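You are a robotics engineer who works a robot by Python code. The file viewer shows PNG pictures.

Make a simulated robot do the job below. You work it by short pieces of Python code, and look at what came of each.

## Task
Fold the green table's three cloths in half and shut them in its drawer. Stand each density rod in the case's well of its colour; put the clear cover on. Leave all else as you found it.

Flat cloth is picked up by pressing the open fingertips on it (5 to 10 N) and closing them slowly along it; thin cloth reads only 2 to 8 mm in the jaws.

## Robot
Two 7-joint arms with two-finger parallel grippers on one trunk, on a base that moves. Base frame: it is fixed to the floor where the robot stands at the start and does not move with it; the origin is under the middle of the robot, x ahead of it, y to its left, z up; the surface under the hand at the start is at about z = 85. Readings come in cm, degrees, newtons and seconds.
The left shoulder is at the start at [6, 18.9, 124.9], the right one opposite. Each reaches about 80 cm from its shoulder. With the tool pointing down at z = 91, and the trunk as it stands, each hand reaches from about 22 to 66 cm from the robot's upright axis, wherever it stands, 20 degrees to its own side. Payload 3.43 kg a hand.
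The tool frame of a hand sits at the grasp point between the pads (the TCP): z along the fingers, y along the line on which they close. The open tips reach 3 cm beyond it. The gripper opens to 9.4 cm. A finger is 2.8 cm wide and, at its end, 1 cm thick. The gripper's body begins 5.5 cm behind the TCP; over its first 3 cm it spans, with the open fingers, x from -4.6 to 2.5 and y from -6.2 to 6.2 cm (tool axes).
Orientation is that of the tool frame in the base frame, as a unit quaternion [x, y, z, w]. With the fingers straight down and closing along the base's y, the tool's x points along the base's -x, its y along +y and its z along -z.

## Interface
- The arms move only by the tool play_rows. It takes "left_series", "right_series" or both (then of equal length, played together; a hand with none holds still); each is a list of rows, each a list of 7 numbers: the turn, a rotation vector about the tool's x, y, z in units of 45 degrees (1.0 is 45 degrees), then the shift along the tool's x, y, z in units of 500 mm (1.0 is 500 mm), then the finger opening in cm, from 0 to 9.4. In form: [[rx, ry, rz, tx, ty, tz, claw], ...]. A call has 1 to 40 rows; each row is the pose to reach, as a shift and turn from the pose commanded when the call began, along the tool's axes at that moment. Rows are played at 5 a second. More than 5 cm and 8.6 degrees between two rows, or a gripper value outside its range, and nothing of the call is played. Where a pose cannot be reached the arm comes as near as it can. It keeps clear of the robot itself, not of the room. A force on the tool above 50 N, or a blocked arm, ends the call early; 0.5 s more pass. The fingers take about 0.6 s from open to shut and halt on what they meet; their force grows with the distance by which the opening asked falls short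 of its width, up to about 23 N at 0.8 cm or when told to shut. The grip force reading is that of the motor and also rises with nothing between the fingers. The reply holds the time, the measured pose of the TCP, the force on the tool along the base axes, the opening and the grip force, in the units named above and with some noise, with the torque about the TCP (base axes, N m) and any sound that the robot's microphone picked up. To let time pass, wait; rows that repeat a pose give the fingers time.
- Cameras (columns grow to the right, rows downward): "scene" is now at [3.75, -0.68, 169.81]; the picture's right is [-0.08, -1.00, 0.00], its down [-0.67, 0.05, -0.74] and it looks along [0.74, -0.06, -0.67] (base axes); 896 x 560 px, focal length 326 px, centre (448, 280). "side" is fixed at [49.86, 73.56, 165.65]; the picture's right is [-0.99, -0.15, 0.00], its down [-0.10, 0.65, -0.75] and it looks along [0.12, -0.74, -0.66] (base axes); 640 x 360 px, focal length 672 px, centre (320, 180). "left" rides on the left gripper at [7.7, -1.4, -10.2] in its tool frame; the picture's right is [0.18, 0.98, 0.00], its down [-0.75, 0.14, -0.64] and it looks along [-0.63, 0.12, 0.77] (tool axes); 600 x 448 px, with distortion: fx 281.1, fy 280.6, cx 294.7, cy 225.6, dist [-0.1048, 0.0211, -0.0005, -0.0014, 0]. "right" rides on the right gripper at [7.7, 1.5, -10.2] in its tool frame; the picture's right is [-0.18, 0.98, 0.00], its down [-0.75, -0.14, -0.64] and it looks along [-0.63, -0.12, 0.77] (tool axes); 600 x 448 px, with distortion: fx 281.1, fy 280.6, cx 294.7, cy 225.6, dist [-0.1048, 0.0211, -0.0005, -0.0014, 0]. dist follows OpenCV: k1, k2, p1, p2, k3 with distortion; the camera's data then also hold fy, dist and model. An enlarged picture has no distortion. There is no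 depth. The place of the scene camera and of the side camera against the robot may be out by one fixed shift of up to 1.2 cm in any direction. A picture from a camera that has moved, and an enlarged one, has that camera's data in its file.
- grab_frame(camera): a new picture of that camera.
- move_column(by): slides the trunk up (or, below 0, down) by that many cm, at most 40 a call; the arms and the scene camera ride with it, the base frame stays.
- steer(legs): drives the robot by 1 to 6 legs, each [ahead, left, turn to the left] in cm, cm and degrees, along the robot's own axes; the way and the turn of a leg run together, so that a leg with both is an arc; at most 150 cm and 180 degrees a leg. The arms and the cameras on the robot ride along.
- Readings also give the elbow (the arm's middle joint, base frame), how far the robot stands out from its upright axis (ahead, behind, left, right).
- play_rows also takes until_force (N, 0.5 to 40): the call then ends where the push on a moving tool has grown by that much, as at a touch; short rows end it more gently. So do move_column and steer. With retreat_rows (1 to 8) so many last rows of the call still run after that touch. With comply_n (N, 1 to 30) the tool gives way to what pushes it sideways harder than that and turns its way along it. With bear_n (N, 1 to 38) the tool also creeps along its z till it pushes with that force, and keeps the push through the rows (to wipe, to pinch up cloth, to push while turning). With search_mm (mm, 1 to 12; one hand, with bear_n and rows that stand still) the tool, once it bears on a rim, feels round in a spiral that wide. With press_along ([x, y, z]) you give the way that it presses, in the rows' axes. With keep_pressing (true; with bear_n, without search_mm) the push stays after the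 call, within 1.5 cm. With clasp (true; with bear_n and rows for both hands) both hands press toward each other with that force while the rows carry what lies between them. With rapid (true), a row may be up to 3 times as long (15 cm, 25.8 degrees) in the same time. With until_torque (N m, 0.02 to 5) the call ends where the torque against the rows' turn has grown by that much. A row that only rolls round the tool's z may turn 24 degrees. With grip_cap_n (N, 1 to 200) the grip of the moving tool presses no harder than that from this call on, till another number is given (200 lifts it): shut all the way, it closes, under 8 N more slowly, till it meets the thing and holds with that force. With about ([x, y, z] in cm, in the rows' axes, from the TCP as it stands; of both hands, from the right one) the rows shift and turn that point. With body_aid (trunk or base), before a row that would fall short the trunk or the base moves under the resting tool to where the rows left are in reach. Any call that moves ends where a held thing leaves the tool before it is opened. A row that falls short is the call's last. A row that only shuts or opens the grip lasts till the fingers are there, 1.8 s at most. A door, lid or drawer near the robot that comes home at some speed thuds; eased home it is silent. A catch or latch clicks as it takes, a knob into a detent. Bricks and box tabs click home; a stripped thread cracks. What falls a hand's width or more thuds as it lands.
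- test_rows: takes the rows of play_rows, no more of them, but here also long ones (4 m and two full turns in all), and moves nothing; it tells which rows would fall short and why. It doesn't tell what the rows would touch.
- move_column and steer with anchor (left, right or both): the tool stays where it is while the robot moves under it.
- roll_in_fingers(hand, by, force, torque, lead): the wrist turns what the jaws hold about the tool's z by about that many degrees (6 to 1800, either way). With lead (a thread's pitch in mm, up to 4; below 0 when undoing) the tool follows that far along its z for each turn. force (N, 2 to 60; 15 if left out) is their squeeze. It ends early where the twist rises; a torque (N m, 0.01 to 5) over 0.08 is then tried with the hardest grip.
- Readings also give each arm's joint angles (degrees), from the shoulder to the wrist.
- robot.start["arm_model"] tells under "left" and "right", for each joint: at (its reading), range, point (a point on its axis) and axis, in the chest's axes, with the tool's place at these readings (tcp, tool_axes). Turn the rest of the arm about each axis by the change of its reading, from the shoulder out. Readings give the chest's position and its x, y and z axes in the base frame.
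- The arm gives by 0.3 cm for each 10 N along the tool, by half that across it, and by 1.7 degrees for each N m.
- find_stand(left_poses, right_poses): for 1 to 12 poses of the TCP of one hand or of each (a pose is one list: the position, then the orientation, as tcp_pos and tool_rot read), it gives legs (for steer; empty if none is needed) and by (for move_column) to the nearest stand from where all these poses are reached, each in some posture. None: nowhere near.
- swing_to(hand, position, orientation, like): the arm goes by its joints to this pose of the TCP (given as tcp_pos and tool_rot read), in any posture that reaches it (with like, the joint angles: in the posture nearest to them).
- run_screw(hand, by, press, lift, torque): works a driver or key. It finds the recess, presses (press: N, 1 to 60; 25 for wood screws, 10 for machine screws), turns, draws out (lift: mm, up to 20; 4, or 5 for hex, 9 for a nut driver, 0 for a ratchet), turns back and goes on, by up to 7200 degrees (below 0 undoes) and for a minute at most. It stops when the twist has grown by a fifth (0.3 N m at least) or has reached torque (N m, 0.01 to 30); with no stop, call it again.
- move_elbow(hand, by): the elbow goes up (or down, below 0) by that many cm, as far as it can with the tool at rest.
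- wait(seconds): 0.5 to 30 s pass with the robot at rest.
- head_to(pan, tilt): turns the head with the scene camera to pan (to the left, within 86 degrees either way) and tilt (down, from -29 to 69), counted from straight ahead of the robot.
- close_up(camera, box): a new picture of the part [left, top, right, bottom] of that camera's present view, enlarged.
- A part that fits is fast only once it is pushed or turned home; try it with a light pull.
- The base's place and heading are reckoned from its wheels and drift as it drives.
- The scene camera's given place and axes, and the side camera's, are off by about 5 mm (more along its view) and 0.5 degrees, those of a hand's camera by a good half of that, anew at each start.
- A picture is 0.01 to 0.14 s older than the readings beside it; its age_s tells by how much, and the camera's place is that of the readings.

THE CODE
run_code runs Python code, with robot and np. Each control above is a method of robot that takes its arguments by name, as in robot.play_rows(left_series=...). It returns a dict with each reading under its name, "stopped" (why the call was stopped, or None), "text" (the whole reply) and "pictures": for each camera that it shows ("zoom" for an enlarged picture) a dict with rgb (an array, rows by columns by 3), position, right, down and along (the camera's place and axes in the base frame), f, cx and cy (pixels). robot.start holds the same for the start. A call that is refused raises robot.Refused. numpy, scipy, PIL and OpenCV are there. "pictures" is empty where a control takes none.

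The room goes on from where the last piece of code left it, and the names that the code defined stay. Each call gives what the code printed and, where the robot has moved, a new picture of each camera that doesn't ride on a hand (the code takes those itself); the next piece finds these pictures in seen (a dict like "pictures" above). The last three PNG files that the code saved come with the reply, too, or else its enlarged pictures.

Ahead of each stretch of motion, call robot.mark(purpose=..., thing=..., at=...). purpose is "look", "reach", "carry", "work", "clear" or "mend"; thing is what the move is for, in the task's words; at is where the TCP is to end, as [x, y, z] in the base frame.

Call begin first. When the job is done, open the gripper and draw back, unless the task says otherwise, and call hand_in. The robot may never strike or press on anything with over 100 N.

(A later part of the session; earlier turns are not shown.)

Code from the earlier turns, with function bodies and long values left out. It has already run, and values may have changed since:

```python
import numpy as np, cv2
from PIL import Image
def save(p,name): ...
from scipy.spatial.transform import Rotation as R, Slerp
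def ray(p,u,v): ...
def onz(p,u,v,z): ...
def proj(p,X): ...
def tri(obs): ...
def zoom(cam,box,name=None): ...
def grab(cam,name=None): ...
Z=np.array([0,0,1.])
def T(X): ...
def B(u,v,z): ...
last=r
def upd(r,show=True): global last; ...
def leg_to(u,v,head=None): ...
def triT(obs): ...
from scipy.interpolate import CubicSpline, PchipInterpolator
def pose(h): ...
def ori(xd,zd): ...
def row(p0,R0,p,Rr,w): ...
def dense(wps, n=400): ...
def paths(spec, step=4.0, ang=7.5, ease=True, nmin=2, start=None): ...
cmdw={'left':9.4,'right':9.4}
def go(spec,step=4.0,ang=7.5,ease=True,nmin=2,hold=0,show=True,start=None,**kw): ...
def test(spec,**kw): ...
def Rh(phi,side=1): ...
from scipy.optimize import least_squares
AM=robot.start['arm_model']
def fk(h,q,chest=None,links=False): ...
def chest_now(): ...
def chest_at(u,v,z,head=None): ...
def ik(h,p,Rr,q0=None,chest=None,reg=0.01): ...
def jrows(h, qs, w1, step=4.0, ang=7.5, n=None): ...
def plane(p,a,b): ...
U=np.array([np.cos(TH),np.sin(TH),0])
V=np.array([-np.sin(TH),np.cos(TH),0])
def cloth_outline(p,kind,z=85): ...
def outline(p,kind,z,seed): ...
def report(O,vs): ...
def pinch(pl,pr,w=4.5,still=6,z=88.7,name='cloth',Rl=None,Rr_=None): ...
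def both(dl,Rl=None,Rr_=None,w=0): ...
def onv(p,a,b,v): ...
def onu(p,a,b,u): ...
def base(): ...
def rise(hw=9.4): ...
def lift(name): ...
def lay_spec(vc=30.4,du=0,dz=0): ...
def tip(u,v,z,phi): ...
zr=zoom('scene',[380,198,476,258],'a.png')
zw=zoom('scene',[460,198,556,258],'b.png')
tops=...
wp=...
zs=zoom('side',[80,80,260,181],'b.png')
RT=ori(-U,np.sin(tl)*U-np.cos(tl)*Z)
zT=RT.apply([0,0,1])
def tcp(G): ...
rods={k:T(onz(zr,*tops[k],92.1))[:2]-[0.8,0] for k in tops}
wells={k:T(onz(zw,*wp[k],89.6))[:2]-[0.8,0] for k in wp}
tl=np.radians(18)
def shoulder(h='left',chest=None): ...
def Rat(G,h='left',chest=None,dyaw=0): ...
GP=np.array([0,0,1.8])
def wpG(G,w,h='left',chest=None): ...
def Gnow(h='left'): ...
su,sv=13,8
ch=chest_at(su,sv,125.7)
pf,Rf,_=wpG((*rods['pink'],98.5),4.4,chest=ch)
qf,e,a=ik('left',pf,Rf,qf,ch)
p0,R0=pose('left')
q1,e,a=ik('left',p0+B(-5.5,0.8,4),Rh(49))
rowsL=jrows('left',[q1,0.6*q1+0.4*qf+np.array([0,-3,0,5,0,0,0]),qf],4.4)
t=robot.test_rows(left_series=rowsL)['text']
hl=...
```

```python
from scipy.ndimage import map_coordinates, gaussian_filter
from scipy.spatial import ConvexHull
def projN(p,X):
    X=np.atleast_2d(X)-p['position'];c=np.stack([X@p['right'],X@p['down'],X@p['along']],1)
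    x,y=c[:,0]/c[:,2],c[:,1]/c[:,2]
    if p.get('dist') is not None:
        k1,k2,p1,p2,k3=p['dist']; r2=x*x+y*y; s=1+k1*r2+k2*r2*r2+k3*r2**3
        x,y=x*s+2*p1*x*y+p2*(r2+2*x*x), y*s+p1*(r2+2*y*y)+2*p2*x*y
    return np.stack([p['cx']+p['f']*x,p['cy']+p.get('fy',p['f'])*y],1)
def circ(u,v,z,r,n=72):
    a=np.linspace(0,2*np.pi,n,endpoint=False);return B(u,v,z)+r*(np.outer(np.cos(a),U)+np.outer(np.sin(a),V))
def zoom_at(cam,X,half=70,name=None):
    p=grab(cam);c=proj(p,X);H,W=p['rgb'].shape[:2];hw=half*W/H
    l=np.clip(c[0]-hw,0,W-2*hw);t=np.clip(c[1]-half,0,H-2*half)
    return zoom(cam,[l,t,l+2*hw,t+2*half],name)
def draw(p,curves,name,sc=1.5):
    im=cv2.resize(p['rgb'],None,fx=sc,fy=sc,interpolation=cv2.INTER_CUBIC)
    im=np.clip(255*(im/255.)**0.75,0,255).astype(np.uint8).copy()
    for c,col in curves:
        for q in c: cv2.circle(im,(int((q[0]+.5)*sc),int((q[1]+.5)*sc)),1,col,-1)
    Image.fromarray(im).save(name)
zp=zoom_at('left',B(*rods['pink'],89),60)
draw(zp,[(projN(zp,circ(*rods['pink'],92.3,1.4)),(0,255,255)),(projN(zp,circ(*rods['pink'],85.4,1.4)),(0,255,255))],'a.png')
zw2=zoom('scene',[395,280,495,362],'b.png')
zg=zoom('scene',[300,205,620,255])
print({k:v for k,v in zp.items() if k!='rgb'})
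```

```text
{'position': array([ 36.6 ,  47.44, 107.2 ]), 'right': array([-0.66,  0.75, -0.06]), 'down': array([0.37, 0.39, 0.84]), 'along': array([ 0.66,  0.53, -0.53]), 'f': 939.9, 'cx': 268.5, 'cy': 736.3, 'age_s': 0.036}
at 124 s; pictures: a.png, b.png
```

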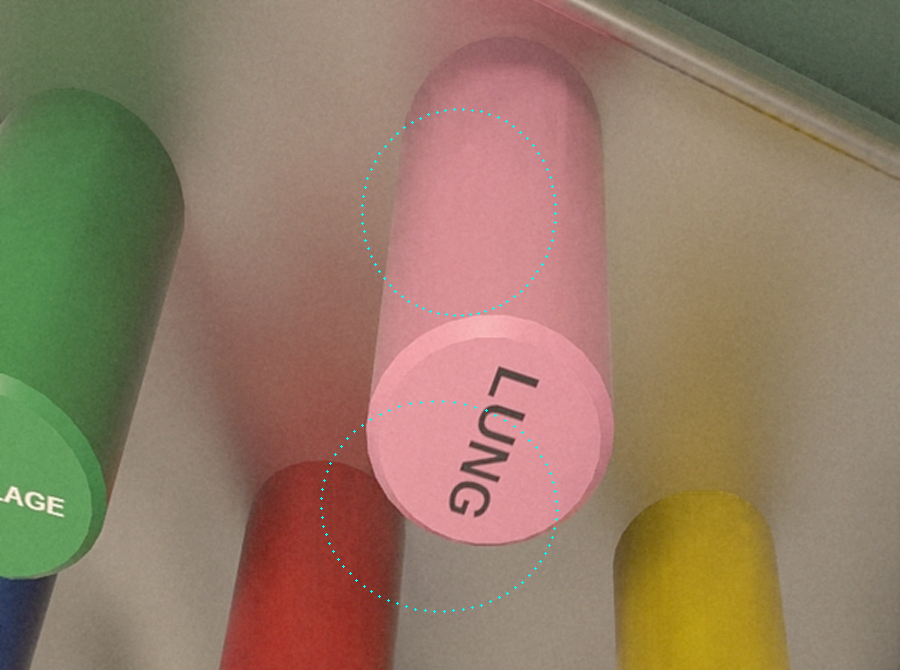

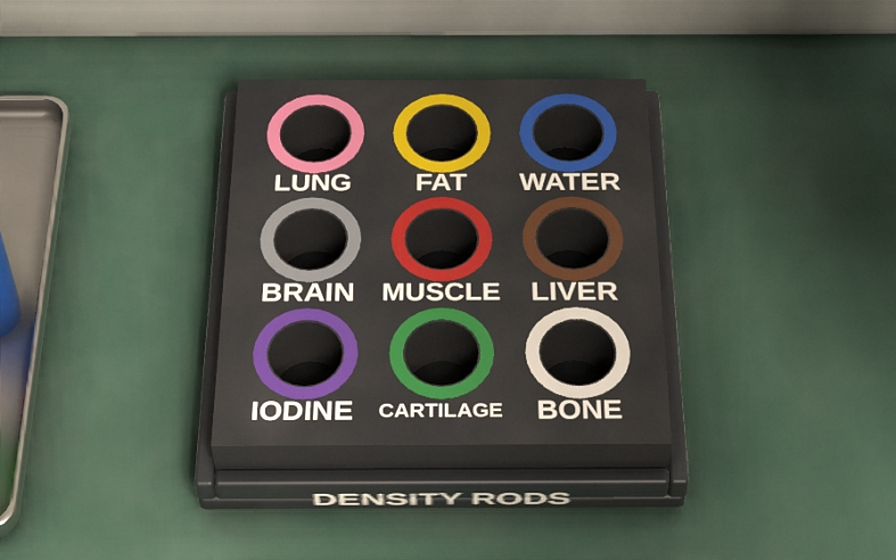

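```python
RAD,HT,CH=1.4,7.0,0.15
def labimg(p,s=1.2):
    L=cv2.cvtColor(p['rgb'].astype(np.float32)/255,cv2.COLOR_RGB2Lab);return np.stack([gaussian_filter(L[...,i],s) for i in range(3)],-1)
def edge_search(L,P,N,k,wL=0.6):
    t=np.arange(-k,k+.01,0.5);Q=P[:,None,:]+t[None,:,None]*N[:,None,:]
    S=np.stack([map_coordinates(L[...,i],[Q[...,1],Q[...,0]],order=1,mode='nearest') for i in range(3)],-1)*[wL,1,1]
    G=np.linalg.norm(S[:,4:]-S[:,:-4],axis=-1);tt=t[2:-2]
    j=np.argmax(G*np.exp(-0.5*(tt/(0.9*k))**2),1);g=G[np.arange(len(P)),j]
    H,W=L.shape[:2];ok=(P[:,0]>3)&(P[:,0]<W-4)&(P[:,1]>3)&(P[:,1]<H-4)
    return P+tt[j][:,None]*N,g*ok
def rod_pts(u,v,z1,r=None,H=None):
    r=r or RAD;H=H or HT
    return np.vstack([circ(u,v,z1,r-CH),circ(u,v,z1-CH,r),circ(u,v,z1-H+CH,r),circ(u,v,z1-H,r-CH)])
def hull_samples(q,n=140):
    h=q[ConvexHull(q).vertices];h=np.vstack([h,h[:1]]);s=np.r_[0,np.cumsum(np.linalg.norm(np.diff(h,axis=0),axis=1))]
    t=np.linspace(0,s[-1],n,endpoint=False);f=lambda t:np.stack([np.interp(t%s[-1],s,h[:,i]) for i in (0,1)],1)
    P=f(t);D=f(t+2)-f(t-2);N=np.stack([D[:,1],-D[:,0]],1);N/=np.linalg.norm(N,axis=1)[:,None]
    return P,N
def fit_rod(p,u,v,z1,free='uv',ks=(22,12,6,4),r=None,H=None):
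    L=labimg(p);x=dict(u=u,v=v,z=z1,r=r or RAD,h=H or HT)
    for k in ks:
        P,N=hull_samples(projN(p,rod_pts(x['u'],x['v'],x['z'],x['r'],x['h'])))
        E,g=edge_search(L,P,N,k);w=np.sqrt(np.clip(g/np.percentile(g[g>0],60),0,1))
        def res(y):
            d=dict(x);d.update(zip(free,y));q=projN(p,rod_pts(d['u'],d['v'],d['z'],d['r'],d['h']))
            eq=ConvexHull(q).equations;return w*np.max(E@eq[:,:2].T+eq[:,2],1)
        s=least_squares(res,[x[c] for c in free],loss='cauchy',f_scale=max(0.8,k/6),diff_step=1e-5)
        x.update(zip(free,s.x))
    rr=res(s.x);x['med']=float(np.median(abs(rr[w>0.3])));x['E']=E[w>0.3];x['P']=P
    return x
def fs(x): return {k:round(float(v),3) for k,v in x.items() if k not in 'EP'}
c=T(onz(zp,490/1.5,437/1.5,92.3));print(c)
for fr in ['uv','uvz','uvzh']:
    x=fit_rod(zp,c[0],c[1],92.3,fr);print(fr,fs(x))
draw(zp,[(x['P'],(0,255,255)),(x['E'],(255,255,0))],'a.png')
off=np.array([x['u'],x['v']])-rods['pink'];print(off)
for k in ['green','yellow','red','blue','grey']:
    g0=rods[k]+c[:2]-rods['pink'];z=zoom_at('left',B(*g0,89),55)
    print(k,fs(fit_rod(z,*g0,92.3,'uv')),fs(fit_rod(z,*g0,92.3,'uvz')))
print('ledge',triT([(zg,(592-300)*896/ (zg['rgb'].shape[1]/ (zg['f']/326)) if 0 else proj(zg,onz(grab('scene'),592,231,112))[0],proj(zg,onz(grab('scene'),592,231,112))[1]),(zs,268,50)]))
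```

```text
[59.5 35.4 92.3]
uv {'u': 59.604, 'v': 35.433, 'z': 92.3, 'r': 1.4, 'h': 7.0, 'med': 0.266}
uvz {'u': 59.597, 'v': 35.43, 'z': 92.315, 'r': 1.4, 'h': 7.0, 'med': 0.279}
uvzh {'u': 59.59, 'v': 35.427, 'z': 92.324, 'r': 1.4, 'h': 6.987, 'med': 0.086}
[-1.03  0.21]
green {'u': 62.402, 'v': 30.118, 'z': 92.3, 'r': 1.4, 'h': 7.0, 'med': 0.287} {'u': 62.382, 'v': 30.122, 'z': 92.326, 'r': 1.4, 'h': 7.0, 'med': 0.145}
yellow {'u': 64.281, 'v': 41.261, 'z': 92.3, 'r': 1.4, 'h': 7.0, 'med': 0.04} {'u': 64.265, 'v': 41.249, 'z': 92.323, 'r': 1.4, 'h': 7.0, 'med': 0.044}
red {'u': 66.33, 'v': 35.07, 'z': 92.3, 'r': 1.4, 'h': 7.0, 'med': 0.284} {'u': 66.309, 'v': 35.067, 'z': 92.319, 'r': 1.4, 'h': 7.0, 'med': 0.191}
blue {'u': 67.964, 'v': 29.404, 'z': 92.3, 'r': 1.4, 'h': 7.0, 'med': 0.024} {'u': 67.984, 'v': 29.4, 'z': 92.284, 'r': 1.4, 'h': 7.0, 'med': 0.355}
grey {'u': 65.13, 'v': 47.441, 'z': 92.3, 'r': 1.4, 'h': 7.0, 'med': 0.425} {'u': 65.069, 'v': 47.372, 'z': 92.395, 'r': 1.4, 'h': 7.0, 'med': 0.29}
ledge (array([ 79.21, -28.85, 113.61]), [0.04, 0.04])
at 124 s; pictures: a.png
```

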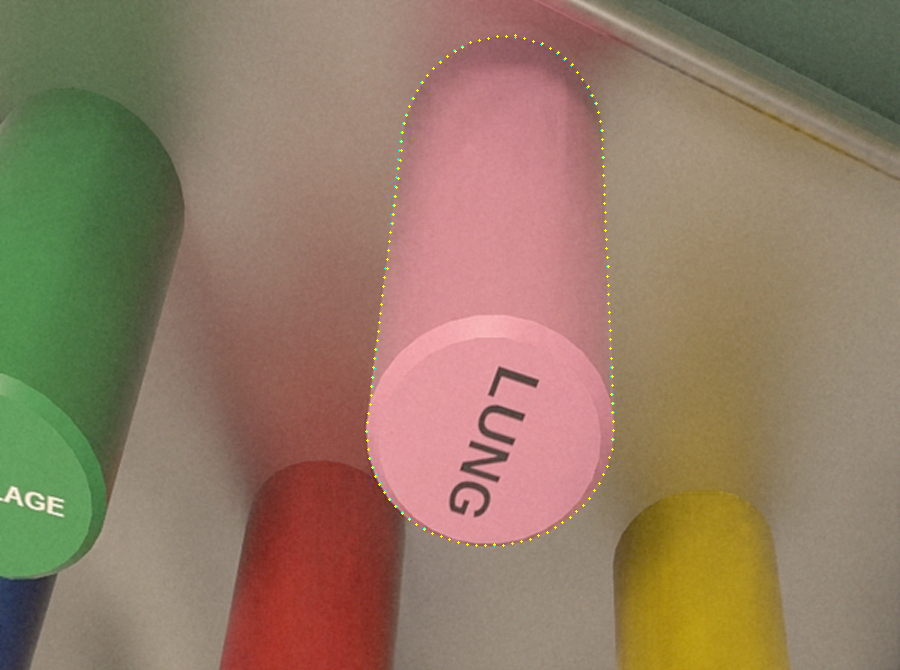

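```python
GRID={'pink':(1,1),'yellow':(1,0),'blue':(1,-1),'grey':(0,1),'red':(0,0),'brown':(0,-1),'purple':(-1,1),'green':(-1,0),'white':(-1,-1)}
def well_uv(c,k):
    i,j=GRID[k];a=np.radians(c['a']);return np.array([c['u']+c['p']*(i*np.cos(a)-j*np.sin(a)),c['v']+c['p']*(i*np.sin(a)+j*np.cos(a))])
def fit_case(ps,c0,keys,free='uvza',ks=(14,8,4,3),masks=None,rk='o',n=48):
    if not isinstance(ps,list): ps=[ps]
    c=dict(c0);Ls=[labimg(p,1.0) for p in ps]
    def model(d,p): return np.vstack([projN(p,circ(*well_uv(d,k),d['z'],d[rk],n)) for k in keys])
    for k in ks:
        obs=[]
        for ii,(p,L) in enumerate(zip(ps,Ls)):
            P=model(c,p);Pr=P.reshape(-1,n,2);D=(np.roll(Pr,-1,1)-np.roll(Pr,1,1)).reshape(-1,2)
            N=np.stack([D[:,1],-D[:,0]],1);N/=np.linalg.norm(N,axis=1)[:,None]
            ctr=np.repeat(Pr.mean(1),n,0);N*=np.sign(((P-ctr)*N).sum(1))[:,None]
            t=np.arange(-k,k+.01,0.5);Q=P[:,None,:]+t[None,:,None]*N[:,None,:]
            S=np.stack([map_coordinates(L[...,i],[Q[...,1],Q[...,0]],order=1,mode='nearest') for i in range(3)],-1)
            M=np.linalg.norm(S*[1,1,1],axis=-1);G=(M[:,:-4]-M[:,4:])*(1 if rk=='o' else -1);tt=t[2:-2]
            j=np.argmax(G*np.exp(-0.5*(tt/(0.9*k))**2),1);g=G[np.arange(len(P)),j];E=P+tt[j][:,None]*N
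            H,W=L.shape[:2];ok=(P[:,0]>4)&(P[:,0]<W-5)&(P[:,1]>4)&(P[:,1]<H-5)&(g>2.0)
            if masks is not None:
                ok&=~masks[ii][np.clip(P[:,1].astype(int),0,H-1),np.clip(P[:,0].astype(int),0,W-1)]
            obs.append((p,E,N,ok))
        def res(y):
            d=dict(c);d.update(zip(free,y));return np.concatenate([(((model(d,p)-E)*N).sum(1))[ok] for p,E,N,ok in obs])
        s=least_squares(res,[c[f] for f in free],loss='cauchy',f_scale=max(0.5,k/6));c.update(zip(free,s.x))
    c['med']=float(np.median(abs(res(s.x))));c['n']=len(res(s.x));c['E']=obs[0][1][obs[0][3]];c['P']=model(c,ps[0])
    return c
cc=T(onz(zw2,442,239,89.6))
c0=dict(u=cc[0],v=cc[1],z=89.6,a=0,p=5.63,o=2.19,i=1.57)
cs=fit_case(zw2,c0,list(GRID),'uvapo');print(fs(cs))
cs=fit_case(zw2,cs,list(GRID),'i',ks=(5,3),rk='i');print(fs(cs))
zh=zoom('left',[0,0,228,170],'b.png')
c1=dict(cs);d=T(onz(hl,46,146,89.6))[:2]-well_uv(cs,'pink');c1['u']+=d[0];c1['v']+=d[1]
chh=fit_case(zh,c1,['pink','grey','purple'],'uva');print(fs(chh))
chh=fit_case(zh,chh,['pink','grey','purple'],'uvaz');print(fs(chh))
draw(zh,[(chh['P'],(0,255,255)),(chh['E'],(255,255,0))],'b.png')
draw(zw2,[(cs['P'],(0,255,255)),(cs['E'],(255,255,0))],'a.png',1.2)
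```

```text
{'u': 69.787, 'v': 9.364, 'z': 89.6, 'a': -0.079, 'p': 5.649, 'o': 2.164, 'i': 1.57, 'med': 0.014, 'n': 432.0}
{'u': 69.787, 'v': 9.364, 'z': 89.6, 'a': -0.079, 'p': 5.649, 'o': 2.164, 'i': 1.58, 'med': 0.011, 'n': 432.0}
{'u': 68.78, 'v': 9.784, 'z': 89.6, 'a': 0.084, 'p': 5.649, 'o': 2.164, 'i': 1.58, 'med': 0.742, 'n': 98.0}
{'u': 69.157, 'v': 9.483, 'z': 89.253, 'a': -0.179, 'p': 5.649, 'o': 2.164, 'i': 1.58, 'med': 0.006, 'n': 104.0}
at 124 s; pictures: b.png, a.png
```

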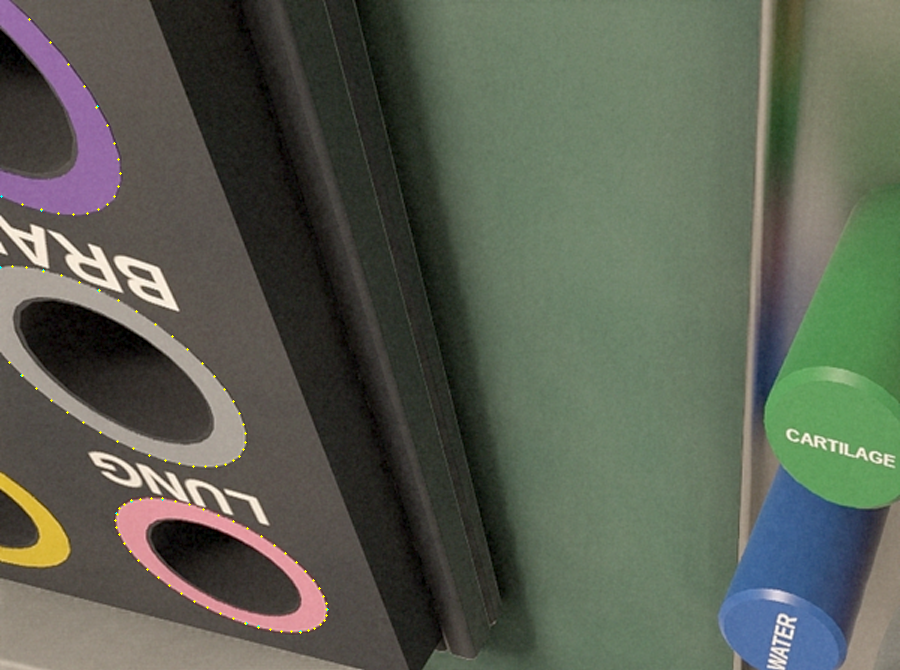

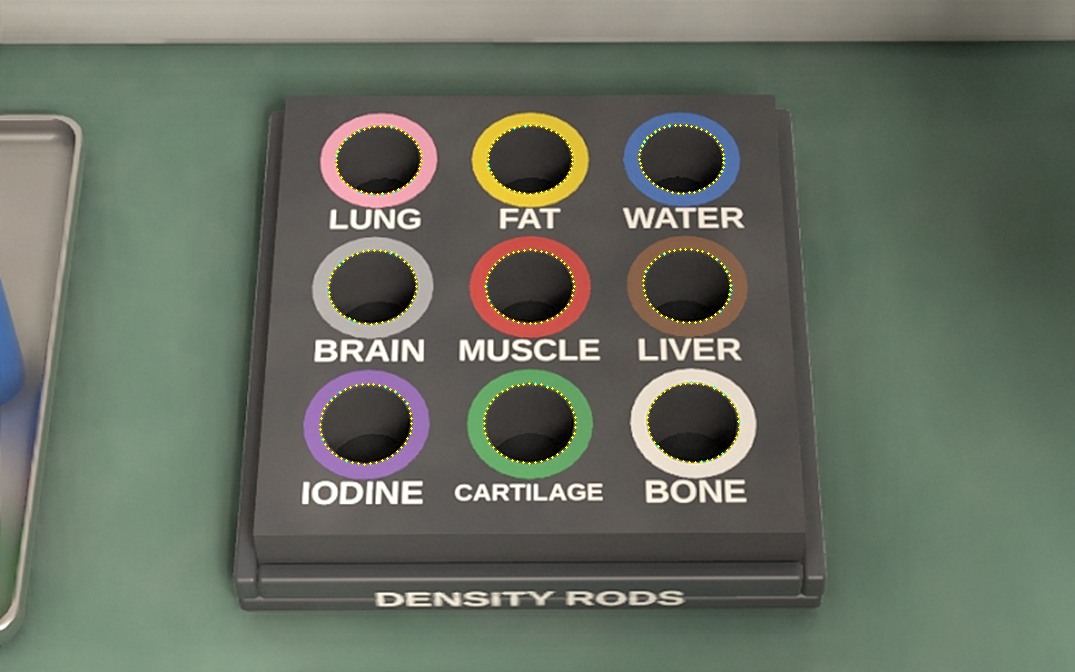

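```python
case=dict(chh);case.update(p=5.6,o=2.146,i=1.566);case=fit_case(zh,case,['pink','grey','purple'],'uvaz');print(fs(case))
rods={k:rods[k]+off for k in rods}
rods['pink']=np.array([59.595,35.43]);ZR=92.32
def gpath(Gs,w,step=4.0,h='left',ws=None,**kw):
    # smooth path of the grip point through Gs, the hand always leaning in the arm's plane
    p0,R0=pose(h);P=np.array([Gnow(h)]+[np.array(g,float) for g in Gs])
    s=np.r_[0,np.cumsum(np.linalg.norm(np.diff(P,axis=0),axis=1)+1e-3)];f=PchipInterpolator(s,P)
    ss=np.linspace(0,s[-1],400);c=np.r_[0,np.cumsum(np.linalg.norm(np.diff(f(ss),axis=0),axis=1)+1e-7)]
    n=int(np.ceil(c[-1]/step))+2;wt=np.ones(n)
    if n>=4: wt[0]=.4;wt[1]=.8;wt[-1]=.3;wt[-2]=.65
    else: wt[-1]=.5
    sk=np.interp(np.cumsum(wt)/wt.sum()*c[-1],c,ss)
    e0=(R0*Rat(P[0],h).inv()).as_rotvec();rows=[]
    for i,k in enumerate(sk):
        g=f(k);Rr=R.from_rotvec(e0*(1-k/s[-1]))*Rat(g,h)
        rows.append(row(p0,R0,B(*g)-Rr.apply(GP),Rr,w))
    r=robot.play_rows(**{h+'_series':rows},**kw);cmdw[h]=w
    upd(r,False);brief(h);return r
def brief(h='left'):
    ex=[l for l in last['text'].split('\n') if l.startswith(('heard','stopped'))]
    print('t',last['time_s'],'G',Gnow(h),'F',T(np.array(last[h+'_contact_force'])),'w',last[h+'_width'],'g',last[h+'_grip_force'],'q',last[h+'_joint angles'],ex or '')
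def grip(w,h='left',n=1):
    upd(robot.play_rows(**{h+'_series':[[0,0,0,0,0,0,w]]*n}),False);cmdw[h]=w;brief(h)
k='pink';u,v=rods[k]
robot.mark(purpose='reach',thing='pink density rod',at=list(wpG((u,v,ZR-1.1),0)[0]))
gpath([(u+.1,v,95.2),(u,v,ZR-1.1)],4.3,step=2.2)
za=zoom_at('left',B(u,v,89.5),85,'a.png')
print(fs(fit_rod(za,u,v,ZR,'uvz')))
grip(0)
zb=zoom_at('left',B(u,v,89.5),85,'b.png')
```

```text
{'u': 68.999, 'v': 9.675, 'z': 89.407, 'a': -0.179, 'p': 5.6, 'o': 2.146, 'i': 1.566, 'med': 0.006, 'n': 104.0}
t 125.7 G [59.5  35.47 91.31] F [-0.07 -0.19 -0.4 ] w 4.29 g 0.0 q [11.8, 42.2, 31.2, 98.8, 0.4, -10.4, -0.5] 
{'u': 59.631, 'v': 35.414, 'z': 92.346, 'r': 1.4, 'h': 7.0, 'med': 0.027}
t 126.5 G [59.5  35.46 91.31] F [-0.48 -0.14 -0.4 ] w 2.66 g 22.9 q [11.7, 42.2, 31.1, 98.8, 0.5, -10.2, -0.6]
at 127 s; pictures: scene, side, a.png, b.png
```

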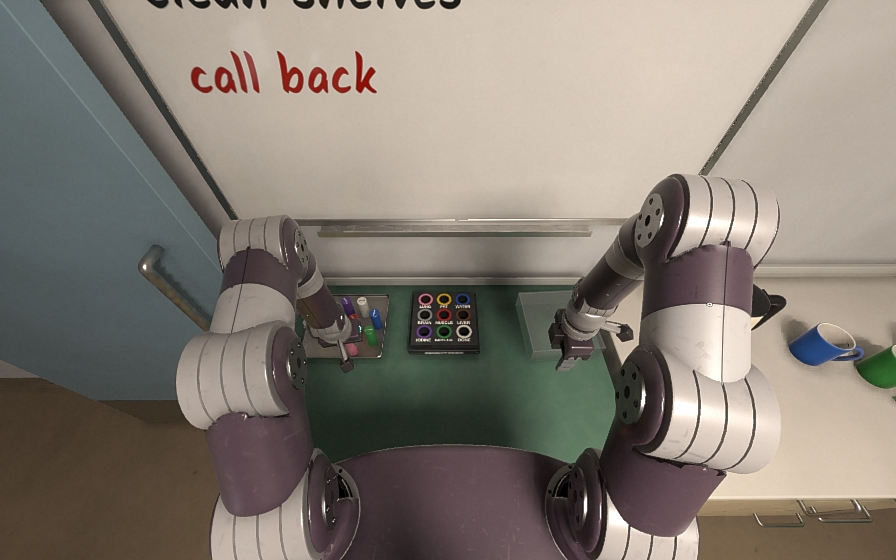

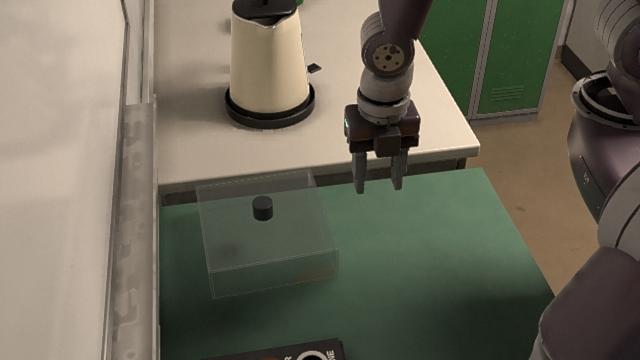

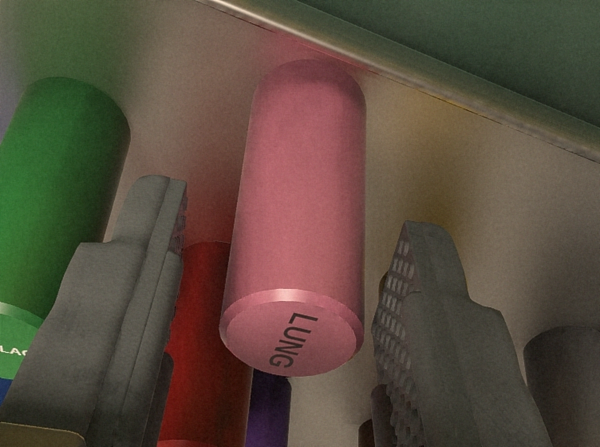

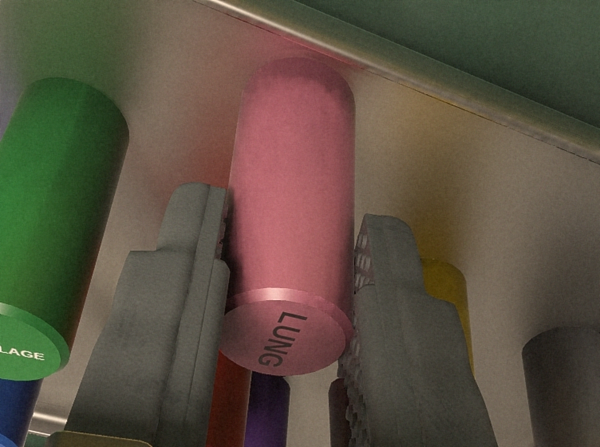

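```python
def held_pts(x):
    ax=U*x['a']+V*x['b']+Z;ax/=np.linalg.norm(ax);e1=np.cross(V,ax);e1/=np.linalg.norm(e1);e2=np.cross(ax,e1)
    t=np.linspace(0,2*np.pi,72,endpoint=False);C=np.outer(np.cos(t),e1)+np.outer(np.sin(t),e2);b=B(x['u'],x['v'],x['z'])
    return np.vstack([b+h*ax+r*C for h,r in [(0,RAD-CH),(CH,RAD),(HT-CH,RAD),(HT,RAD-CH)]])
def hand_mask(p,h='left',w=None,m=0.25):
    P0,R0=pose(h);w=last[h+'_width'] if w is None else w;M=np.zeros(p['rgb'].shape[:2],np.uint8)
    bx=[(-1.4-m,1.4+m,s*(w/2-m),s*(w/2+1.2+m),0.5,3+m) for s in (1,-1)]+[(-1.6-m,1.6+m,s*(w/2-m),s*(w/2+1.9+m),-5.5,1.2) for s in (1,-1)]+[(-4.6,2.6,-6.2,6.2,-7.5,-5.2)]
    for b in bx:
        X=np.array([[x,y,z] for x in b[:2] for y in b[2:4] for z in b[4:]]);q=projN(p,P0+R0.apply(X))
        cv2.fillConvexPoly(M,cv2.convexHull(np.clip(q,-5000,5000).astype(np.int32)),1)
    return M>0
def fit_held(p,x0,free='uvzab',ks=(20,10,5,3)):
    L=labimg(p);x=dict(x0);M=hand_mask(p);H,W=M.shape
    for k in ks:
        P,N=hull_samples(projN(p,held_pts(x)),180)
        E,g=edge_search(L,P,N,k);g=g*~M[np.clip(P[:,1].astype(int),0,H-1),np.clip(P[:,0].astype(int),0,W-1)]
        w=np.sqrt(np.clip(g/np.percentile(g[g>0],50),0,1))
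        def res(y):
            d=dict(x);d.update(zip(free,y));eq=ConvexHull(projN(p,held_pts(d))).equations
            return np.r_[w*np.max(E@eq[:,:2].T+eq[:,2],1),(d['a']-x0['a'])*10,(d['b']-x0['b'])*10]
        y0=np.array([x[c] for c in free])
        s=least_squares(lambda dy:res(y0+dy),np.zeros(len(free))+1e-9,loss='cauchy',f_scale=max(0.8,k/6),jac=lambda dy:np.stack([(res(y0+dy+e*1e-3)-res(y0+dy-e*1e-3))/2e-3 for e in np.eye(len(free))],1),x_scale=[0.1 if c in 'uvz' else 0.02 for c in free],method='dogbox' if 0 else 'trf') if 0 else least_squares(res,y0,loss='cauchy',f_scale=max(0.8,k/6),jac=lambda y:np.stack([(res(y+e*1e-3)-res(y-e*1e-3))/2e-3 for e in np.eye(len(free))],1))
        x.update(zip(free,s.x))
    rr=res(s.x)[:-2];x['med']=float(np.median(abs(rr[w>0.3])));x['E']=E[w>0.3];x['P']=P
    return x
def to_tool(x):
    P0,R0=pose('left');ax=U*x['a']+V*x['b']+Z;ax/=np.linalg.norm(ax)
    return R0.inv().apply(B(x['u'],x['v'],x['z'])-P0),R0.inv().apply(ax)
def from_tool(bt,at):
    P0,R0=pose('left');b=T(P0+R0.apply(bt));a=T(R0.apply(at));return dict(u=b[0],v=b[1],z=b[2],a=a[0]/a[2],b=a[1]/a[2])
x=fit_held(zb,dict(u=u,v=v-0.2,z=ZR-7,a=0,b=0));print(fs(x));bt,at=to_tool(x);print(bt,at)
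draw(zb,[(x['P'],(0,255,255)),(x['E'],(255,255,0))],'b.png')
def G_for_bottom(bpos,bt):
    G=np.array(bpos,float)+[0,0,5.9]
    for _ in range(3): G=np.array(bpos)+T(Rat(G).apply(GP-bt))
    return G
def carry(k,bt,via=None,zc=100.3,hov=1.0):
    wu,wv=well_uv(case,k);Gt=G_for_bottom((wu,wv,case['z']+hov),bt);G0=Gnow()
    d=Gt[:2]-G0[:2];d/=np.linalg.norm(d)
    W=[(G0[0],G0[1],G0[2]+6.0),(*(G0[:2]+d*2.0),zc)]+(via or [(*(Gt[:2]-d*3.0),zc)])+[Gt]
    robot.mark(purpose='carry',thing=k+' density rod',at=list(wpG(Gt-[0,0,hov+3.5],0)[0]))
    return gpath(W,0,step=3.6)
carry('pink',bt,via=[(71,21,99)])
def look_insert(k,bt,at,name='a.png'):
    global case
    wu,wv=well_uv(case,k);full=grab('left')
    z1=zoom_at('left',B(wu,wv,case['z']+2.5),80)
    x=fit_held(z1,from_tool(bt,at))
    z2=zoom_at('left',B(wu,wv,case['z']),125)
    ms=[]
    for p in (z1,z2):
        M=hand_mask(p).astype(np.uint8);Mr=np.zeros_like(M)
        cv2.fillConvexPoly(Mr,cv2.convexHull(projN(p,held_pts(x)).astype(np.int32)),1)
        for kk in placed: cv2.fillConvexPoly(Mr,cv2.convexHull(projN(p,rod_pts(*well_uv(case,kk),case['z']+3.5,H=3.5)).astype(np.int32)),1)
        ms.append((M|cv2.dilate(Mr,np.ones((11,11),np.uint8)))>0)
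    c=fit_case([z1,z2],case,list(GRID),'uvaz',masks=ms)
    wu,wv=well_uv(c,k)
    print('rod',fs(x));print('case',fs(c));err=np.array([wu-x['u'],wv-x['v'],c['z']-x['z']]);print('well - rod',err,'tilt',np.degrees([x['a'],x['b']]))
    if name: draw(z1,[(x['E'],(255,0,255)),(c['P'],(0,255,255)),(c['E'],(255,255,0))],name)
    return x,c,err
placed=[]
x,c,err=look_insert('pink',bt,at)
hl=grab('left','c.png')
```

```text
{'u': 59.652, 'v': 35.164, 'z': 85.317, 'a': 0.012, 'b': 0.008, 'med': 0.021}
[ 1.75 -0.33  7.53] [-0.32  0.01 -0.95]
t 129.4 G [74.67 15.59 96.52] F [-0.27 -0.43 -0.4 ] w 2.66 g 23.2 q [-11.5, 55.5, 17.3, 66.5, 0.7, 22.4, -0.5] 
rod {'u': 74.64, 'v': 15.277, 'z': 90.605, 'a': 0.008, 'b': 0.011, 'med': 0.028}
case {'u': 68.98, 'v': 9.644, 'z': 89.488, 'a': -0.174, 'p': 5.6, 'o': 2.146, 'i': 1.566, 'med': 0.008, 'n': 253.0}
well - rod [-0.04 -0.05 -1.12] tilt [0.46 0.66]
at 129 s; pictures: scene, side, b.png, a.png, c.png
```

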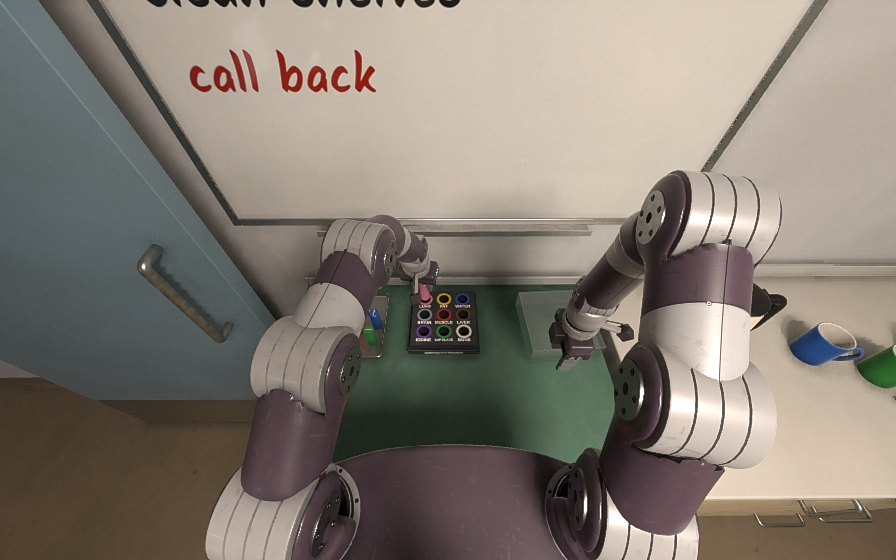

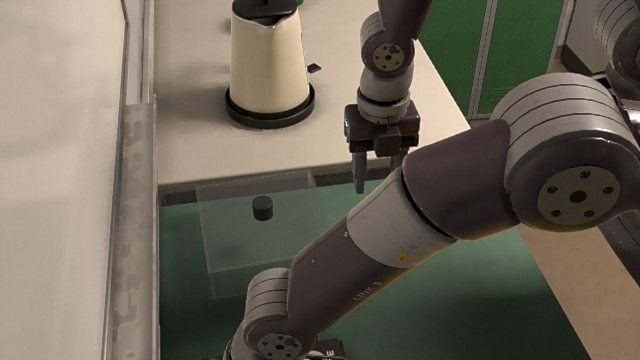

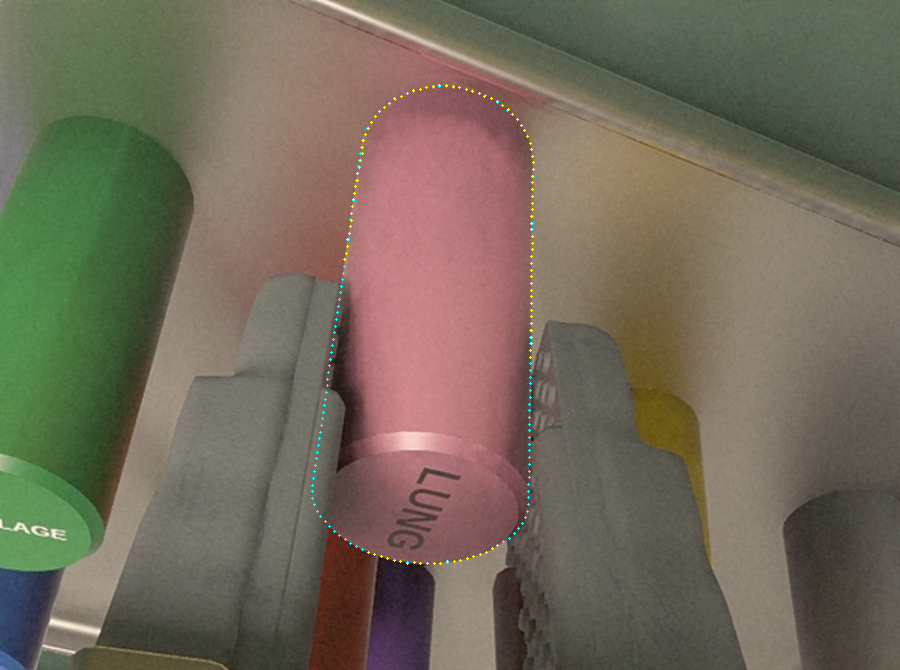

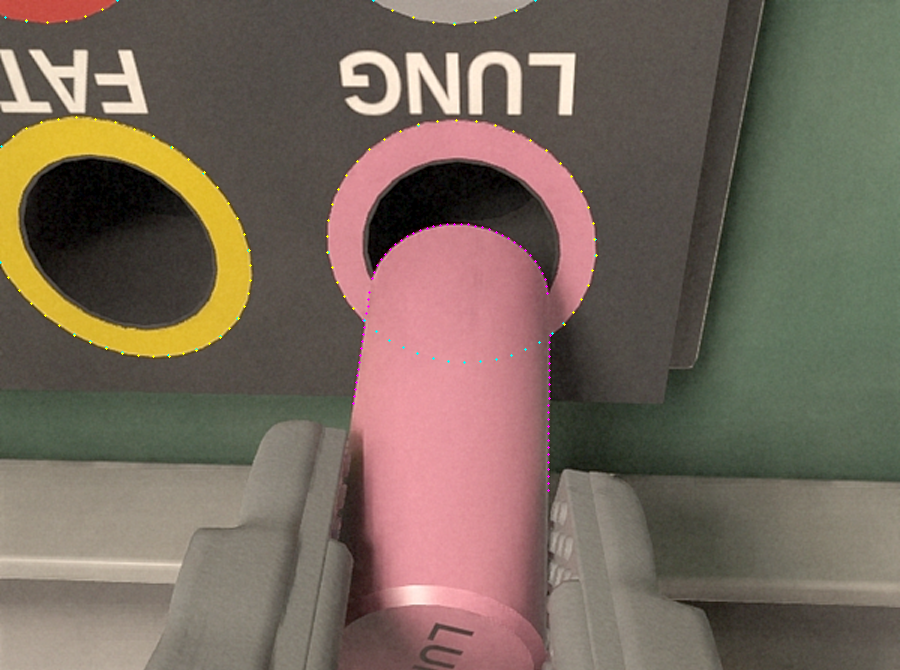

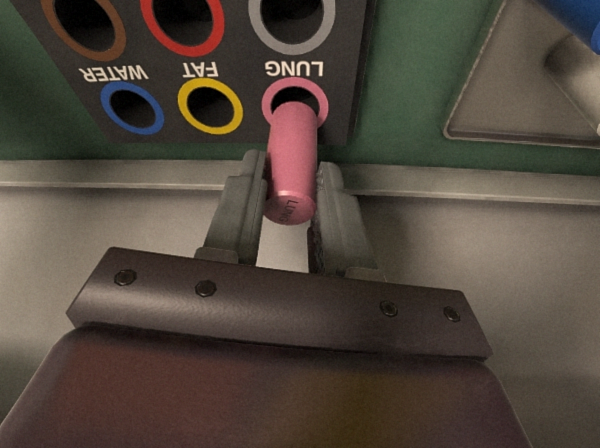

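```python
def insert(k,err,depth=3.5,extra=0.35,force=5):
    p0,R0=pose('left');D=-err[2]+depth+extra
    n=int(np.ceil(D/0.5));zs=np.linspace(0,D,n+1)[1:]
    rows=[row(p0,R0,p0+B(*(err[:2]*min(1,(i+1)/2)),-z),R0,0) for i,z in enumerate(zs)]
    upd(robot.play_rows(left_series=rows,until_force=force),False);brief()
    sunk=p0[2]-pose('left')[0][2]+err[2];print('sunk',round(sunk,2));return sunk
case.update({k:c[k] for k in 'uvaz'})
sunk=insert('pink',err)
zb=zoom_at('left',B(*well_uv(case,'pink'),91),85,'a.png')
```

```text
t 132.1 G [74.72 15.59 92.2 ] F [-0.14 -0.38  0.1 ] w 2.66 g 23.6 q [-11.5, 61.7, 17.8, 62.6, 0.8, 19.6, -0.5] ["stopped in row 10 (left hand): the force on the tool changed by as much as was asked; the commanded pose now lies on the row's line, as far along as the tool got"]
sunk 3.2
at 132 s; pictures: scene, side, a.png
```

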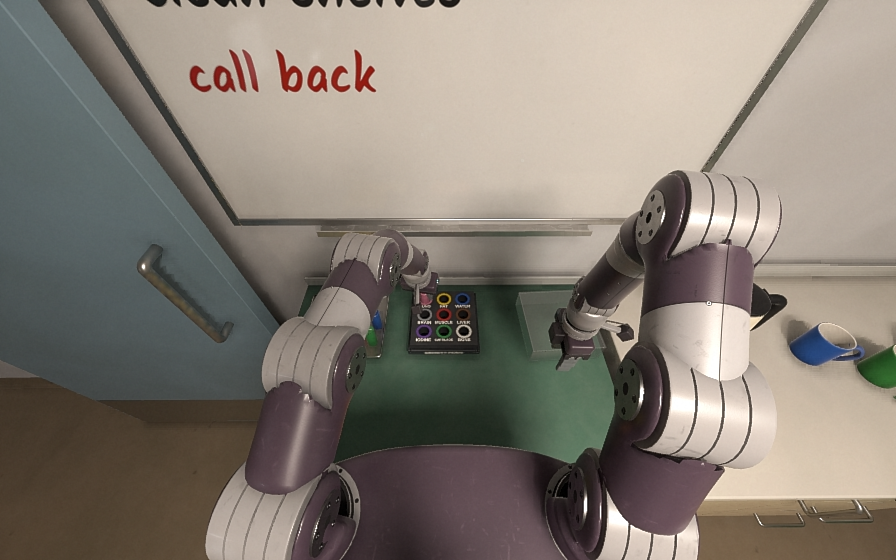

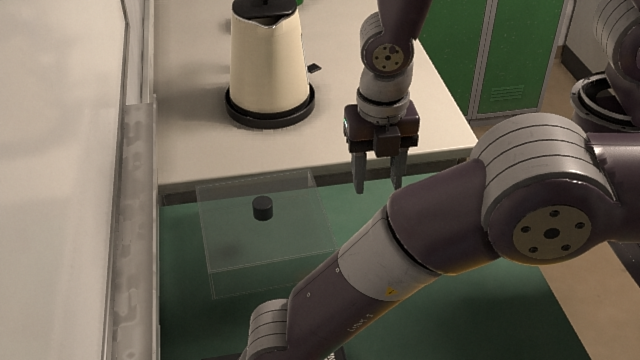

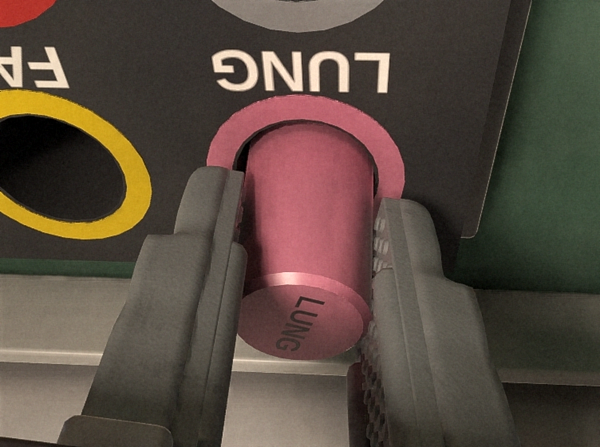

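```python
def grows(Gs,w,step=4.0,h='left'):
    p0,R0=pose(h);P=np.array([Gnow(h)]+[np.array(g,float) for g in Gs])
    s=np.r_[0,np.cumsum(np.linalg.norm(np.diff(P,axis=0),axis=1)+1e-3)];f=PchipInterpolator(s,P)
    ss=np.linspace(0,s[-1],400);c=np.r_[0,np.cumsum(np.linalg.norm(np.diff(f(ss),axis=0),axis=1)+1e-7)]
    n=int(np.ceil(c[-1]/step))+2;wt=np.ones(n)
    if n>=4: wt[0]=.4;wt[1]=.8;wt[-1]=.3;wt[-2]=.65
    else: wt[-1]=.5
    sk=np.interp(np.cumsum(wt)/wt.sum()*c[-1],c,ss)
    e0=(R0*Rat(P[0],h).inv()).as_rotvec();rows=[]
    for i,k in enumerate(sk):
        g=f(k);Rr=R.from_rotvec(e0*(1-k/s[-1]))*Rat(g,h)
        rows.append(row(p0,R0,B(*g)-Rr.apply(GP),Rr,w))
    return rows
def play(rows,h='left',**kw):
    upd(robot.play_rows(**{h+'_series':rows},**kw),False);cmdw[h]=rows[-1][6];brief(h)
    assert not last['stopped'] or 'until_force' in kw, last['stopped']
def G_rod(uv,z):
    G=np.array([uv[0],uv[1],z]);return G+T(Rat(G).apply([0,0.27,0]))*[1,1,0]
def release_to(prev,k,w=4.3):
    G0=Gnow();Gt=G_rod(rods[k],96.6);d=Gt[:2]-G0[:2];d/=np.linalg.norm(d)
    robot.mark(purpose='clear',thing=prev+' density rod',at=list(pose('left')[0]+4*Z))
    grip(w)
    robot.mark(purpose='reach',thing=k+' density rod',at=list(wpG(G_rod(rods[k],ZR-1.1),0)[0]))
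    play(grows([G0+[0,0,3.8],(*(G0[:2]+d*3),97.8),(*(Gt[:2]-d*4),97.6),Gt],w,step=4.0))
def take(k,w=4.3,name=None):
    global bt,at
    z=zoom_at('left',B(*rods[k],89.3),70);x=fit_rod(z,*rods[k],ZR,'uv');x=fit_rod(z,x['u'],x['v'],ZR,'uvz',ks=(6,4));print(k,fs(x),'shift',np.array([x['u'],x['v']])-rods[k])
    if name: draw(z,[(x['P'],(0,255,255)),(x['E'],(255,255,0))],name)
    assert x['med']<0.8 and abs(x['z']-ZR)<0.35 and np.linalg.norm(np.array([x['u'],x['v']])-rods[k])<0.7,'rod fit doubtful'
    rods[k]=np.array([x['u'],x['v']]);G=G_rod(rods[k],x['z']-1.15)
    rows=grows([G+[0,0,3.2],G],w,step=2.2);rows.append(rows[-1][:6]+[0]);play(rows)
    assert 2.45<last['left_width']<2.9,'grip width'
    zb=zoom_at('left',B(*rods[k],89.5),85)
    xh=fit_held(zb,dict(u=x['u'],v=x['v'],z=x['z']-7,a=0,b=0));bt,at=to_tool(xh);print('held',fs(xh),bt,at)
    assert xh['med']<0.8 and abs(bt[2]-7.5)<0.4,'held fit doubtful'
def put(k,via=None,name='b.png',zc=100.3):
    global err
    carry(k,bt,via=via,zc=zc);assert not last['stopped']
    x,c,err=look_insert(k,bt,at,name)
    assert x['med']<0.8 and c['med']<0.8 and c['n']>60 and np.linalg.norm(err[:2])<0.5 and -1.6<err[2]<-0.6 and max(abs(x['a']),abs(x['b']))<0.035,'alignment doubtful'
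    case.update({q:c[q] for q in 'uvaz'})
    sunk=insert(k,err,depth=3.25,extra=0.3)
    assert sunk>2.9,'not seated'
    placed.append(k)
placed=['pink']
rods['yellow']=np.array([64.27,41.25]);rods['green']=np.array([62.39,30.12]);rods['red']=np.array([66.32,35.07]);rods['blue']=np.array([67.97,29.4]);rods['grey']=np.array([65.1,47.4])
release_to('pink','yellow')
take('yellow',name='a.png')
put('yellow',via=[(68.5,22,100.3),(71,13,100)])
hl=grab('left','c.png')
```

```text
t 132.6 G [74.6  15.54 92.18] F [-0.36 -0.4  -0.5 ] w 4.26 g 0.0 q [-11.6, 61.6, 17.9, 62.8, 0.6, 19.5, -0.3] 
t 135.2 G [64.18 41.58 96.59] F [-0.33 -0.31 -0.2 ] w 4.26 g 0.1 q [17.9, 38.0, 29.4, 88.7, -2.1, 5.6, 2.4] 
yellow {'u': 64.26, 'v': 41.247, 'z': 92.345, 'r': 1.4, 'h': 7.0, 'med': 0.279} shift [-0.01 -0.  ]
t 137.2 G [64.19 41.54 91.26] F [-0.17 -0.47  2.3 ] w 2.66 g 23.1 q [17.9, 46.0, 31.3, 82.9, -4.0, 1.7, 3.8] 
held {'u': 64.274, 'v': 41.267, 'z': 85.316, 'a': 0.017, 'b': 0.005, 'med': 0.026} [ 1.84 -0.31  7.45] [-0.33  0.   -0.95]
t 140.8 G [74.61  9.79 96.53] F [-0.44 -0.05 -1.  ] w 2.66 g 23.3 q [-17.2, 58.2, 16.6, 61.3, -0.1, 25.7, 0.4] 
rod {'u': 74.483, 'v': 9.55, 'z': 90.713, 'a': -0.004, 'b': 0.004, 'med': 0.015}
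case {'u': 68.956, 'v': 9.622, 'z': 89.488, 'a': -0.155, 'p': 5.6, 'o': 2.146, 'i': 1.566, 'med': 0.004, 'n': 313.0}
well - rod [ 0.07  0.06 -1.22] tilt [-0.21  0.22]
t 143.5 G [74.73  9.88 92.11] F [-0.08 -0.5  -0.1 ] w 2.66 g 22.9 q [-17.1, 64.7, 16.7, 57.2, -0.1, 23.2, 0.3] ["stopped in row 10 (left hand): the force on the tool changed by as much as was asked; the commanded pose now lies on the row's line, as far along as the tool got"]
sunk 3.2
at 144 s; pictures: scene, side, a.png, b.png, c.png
```

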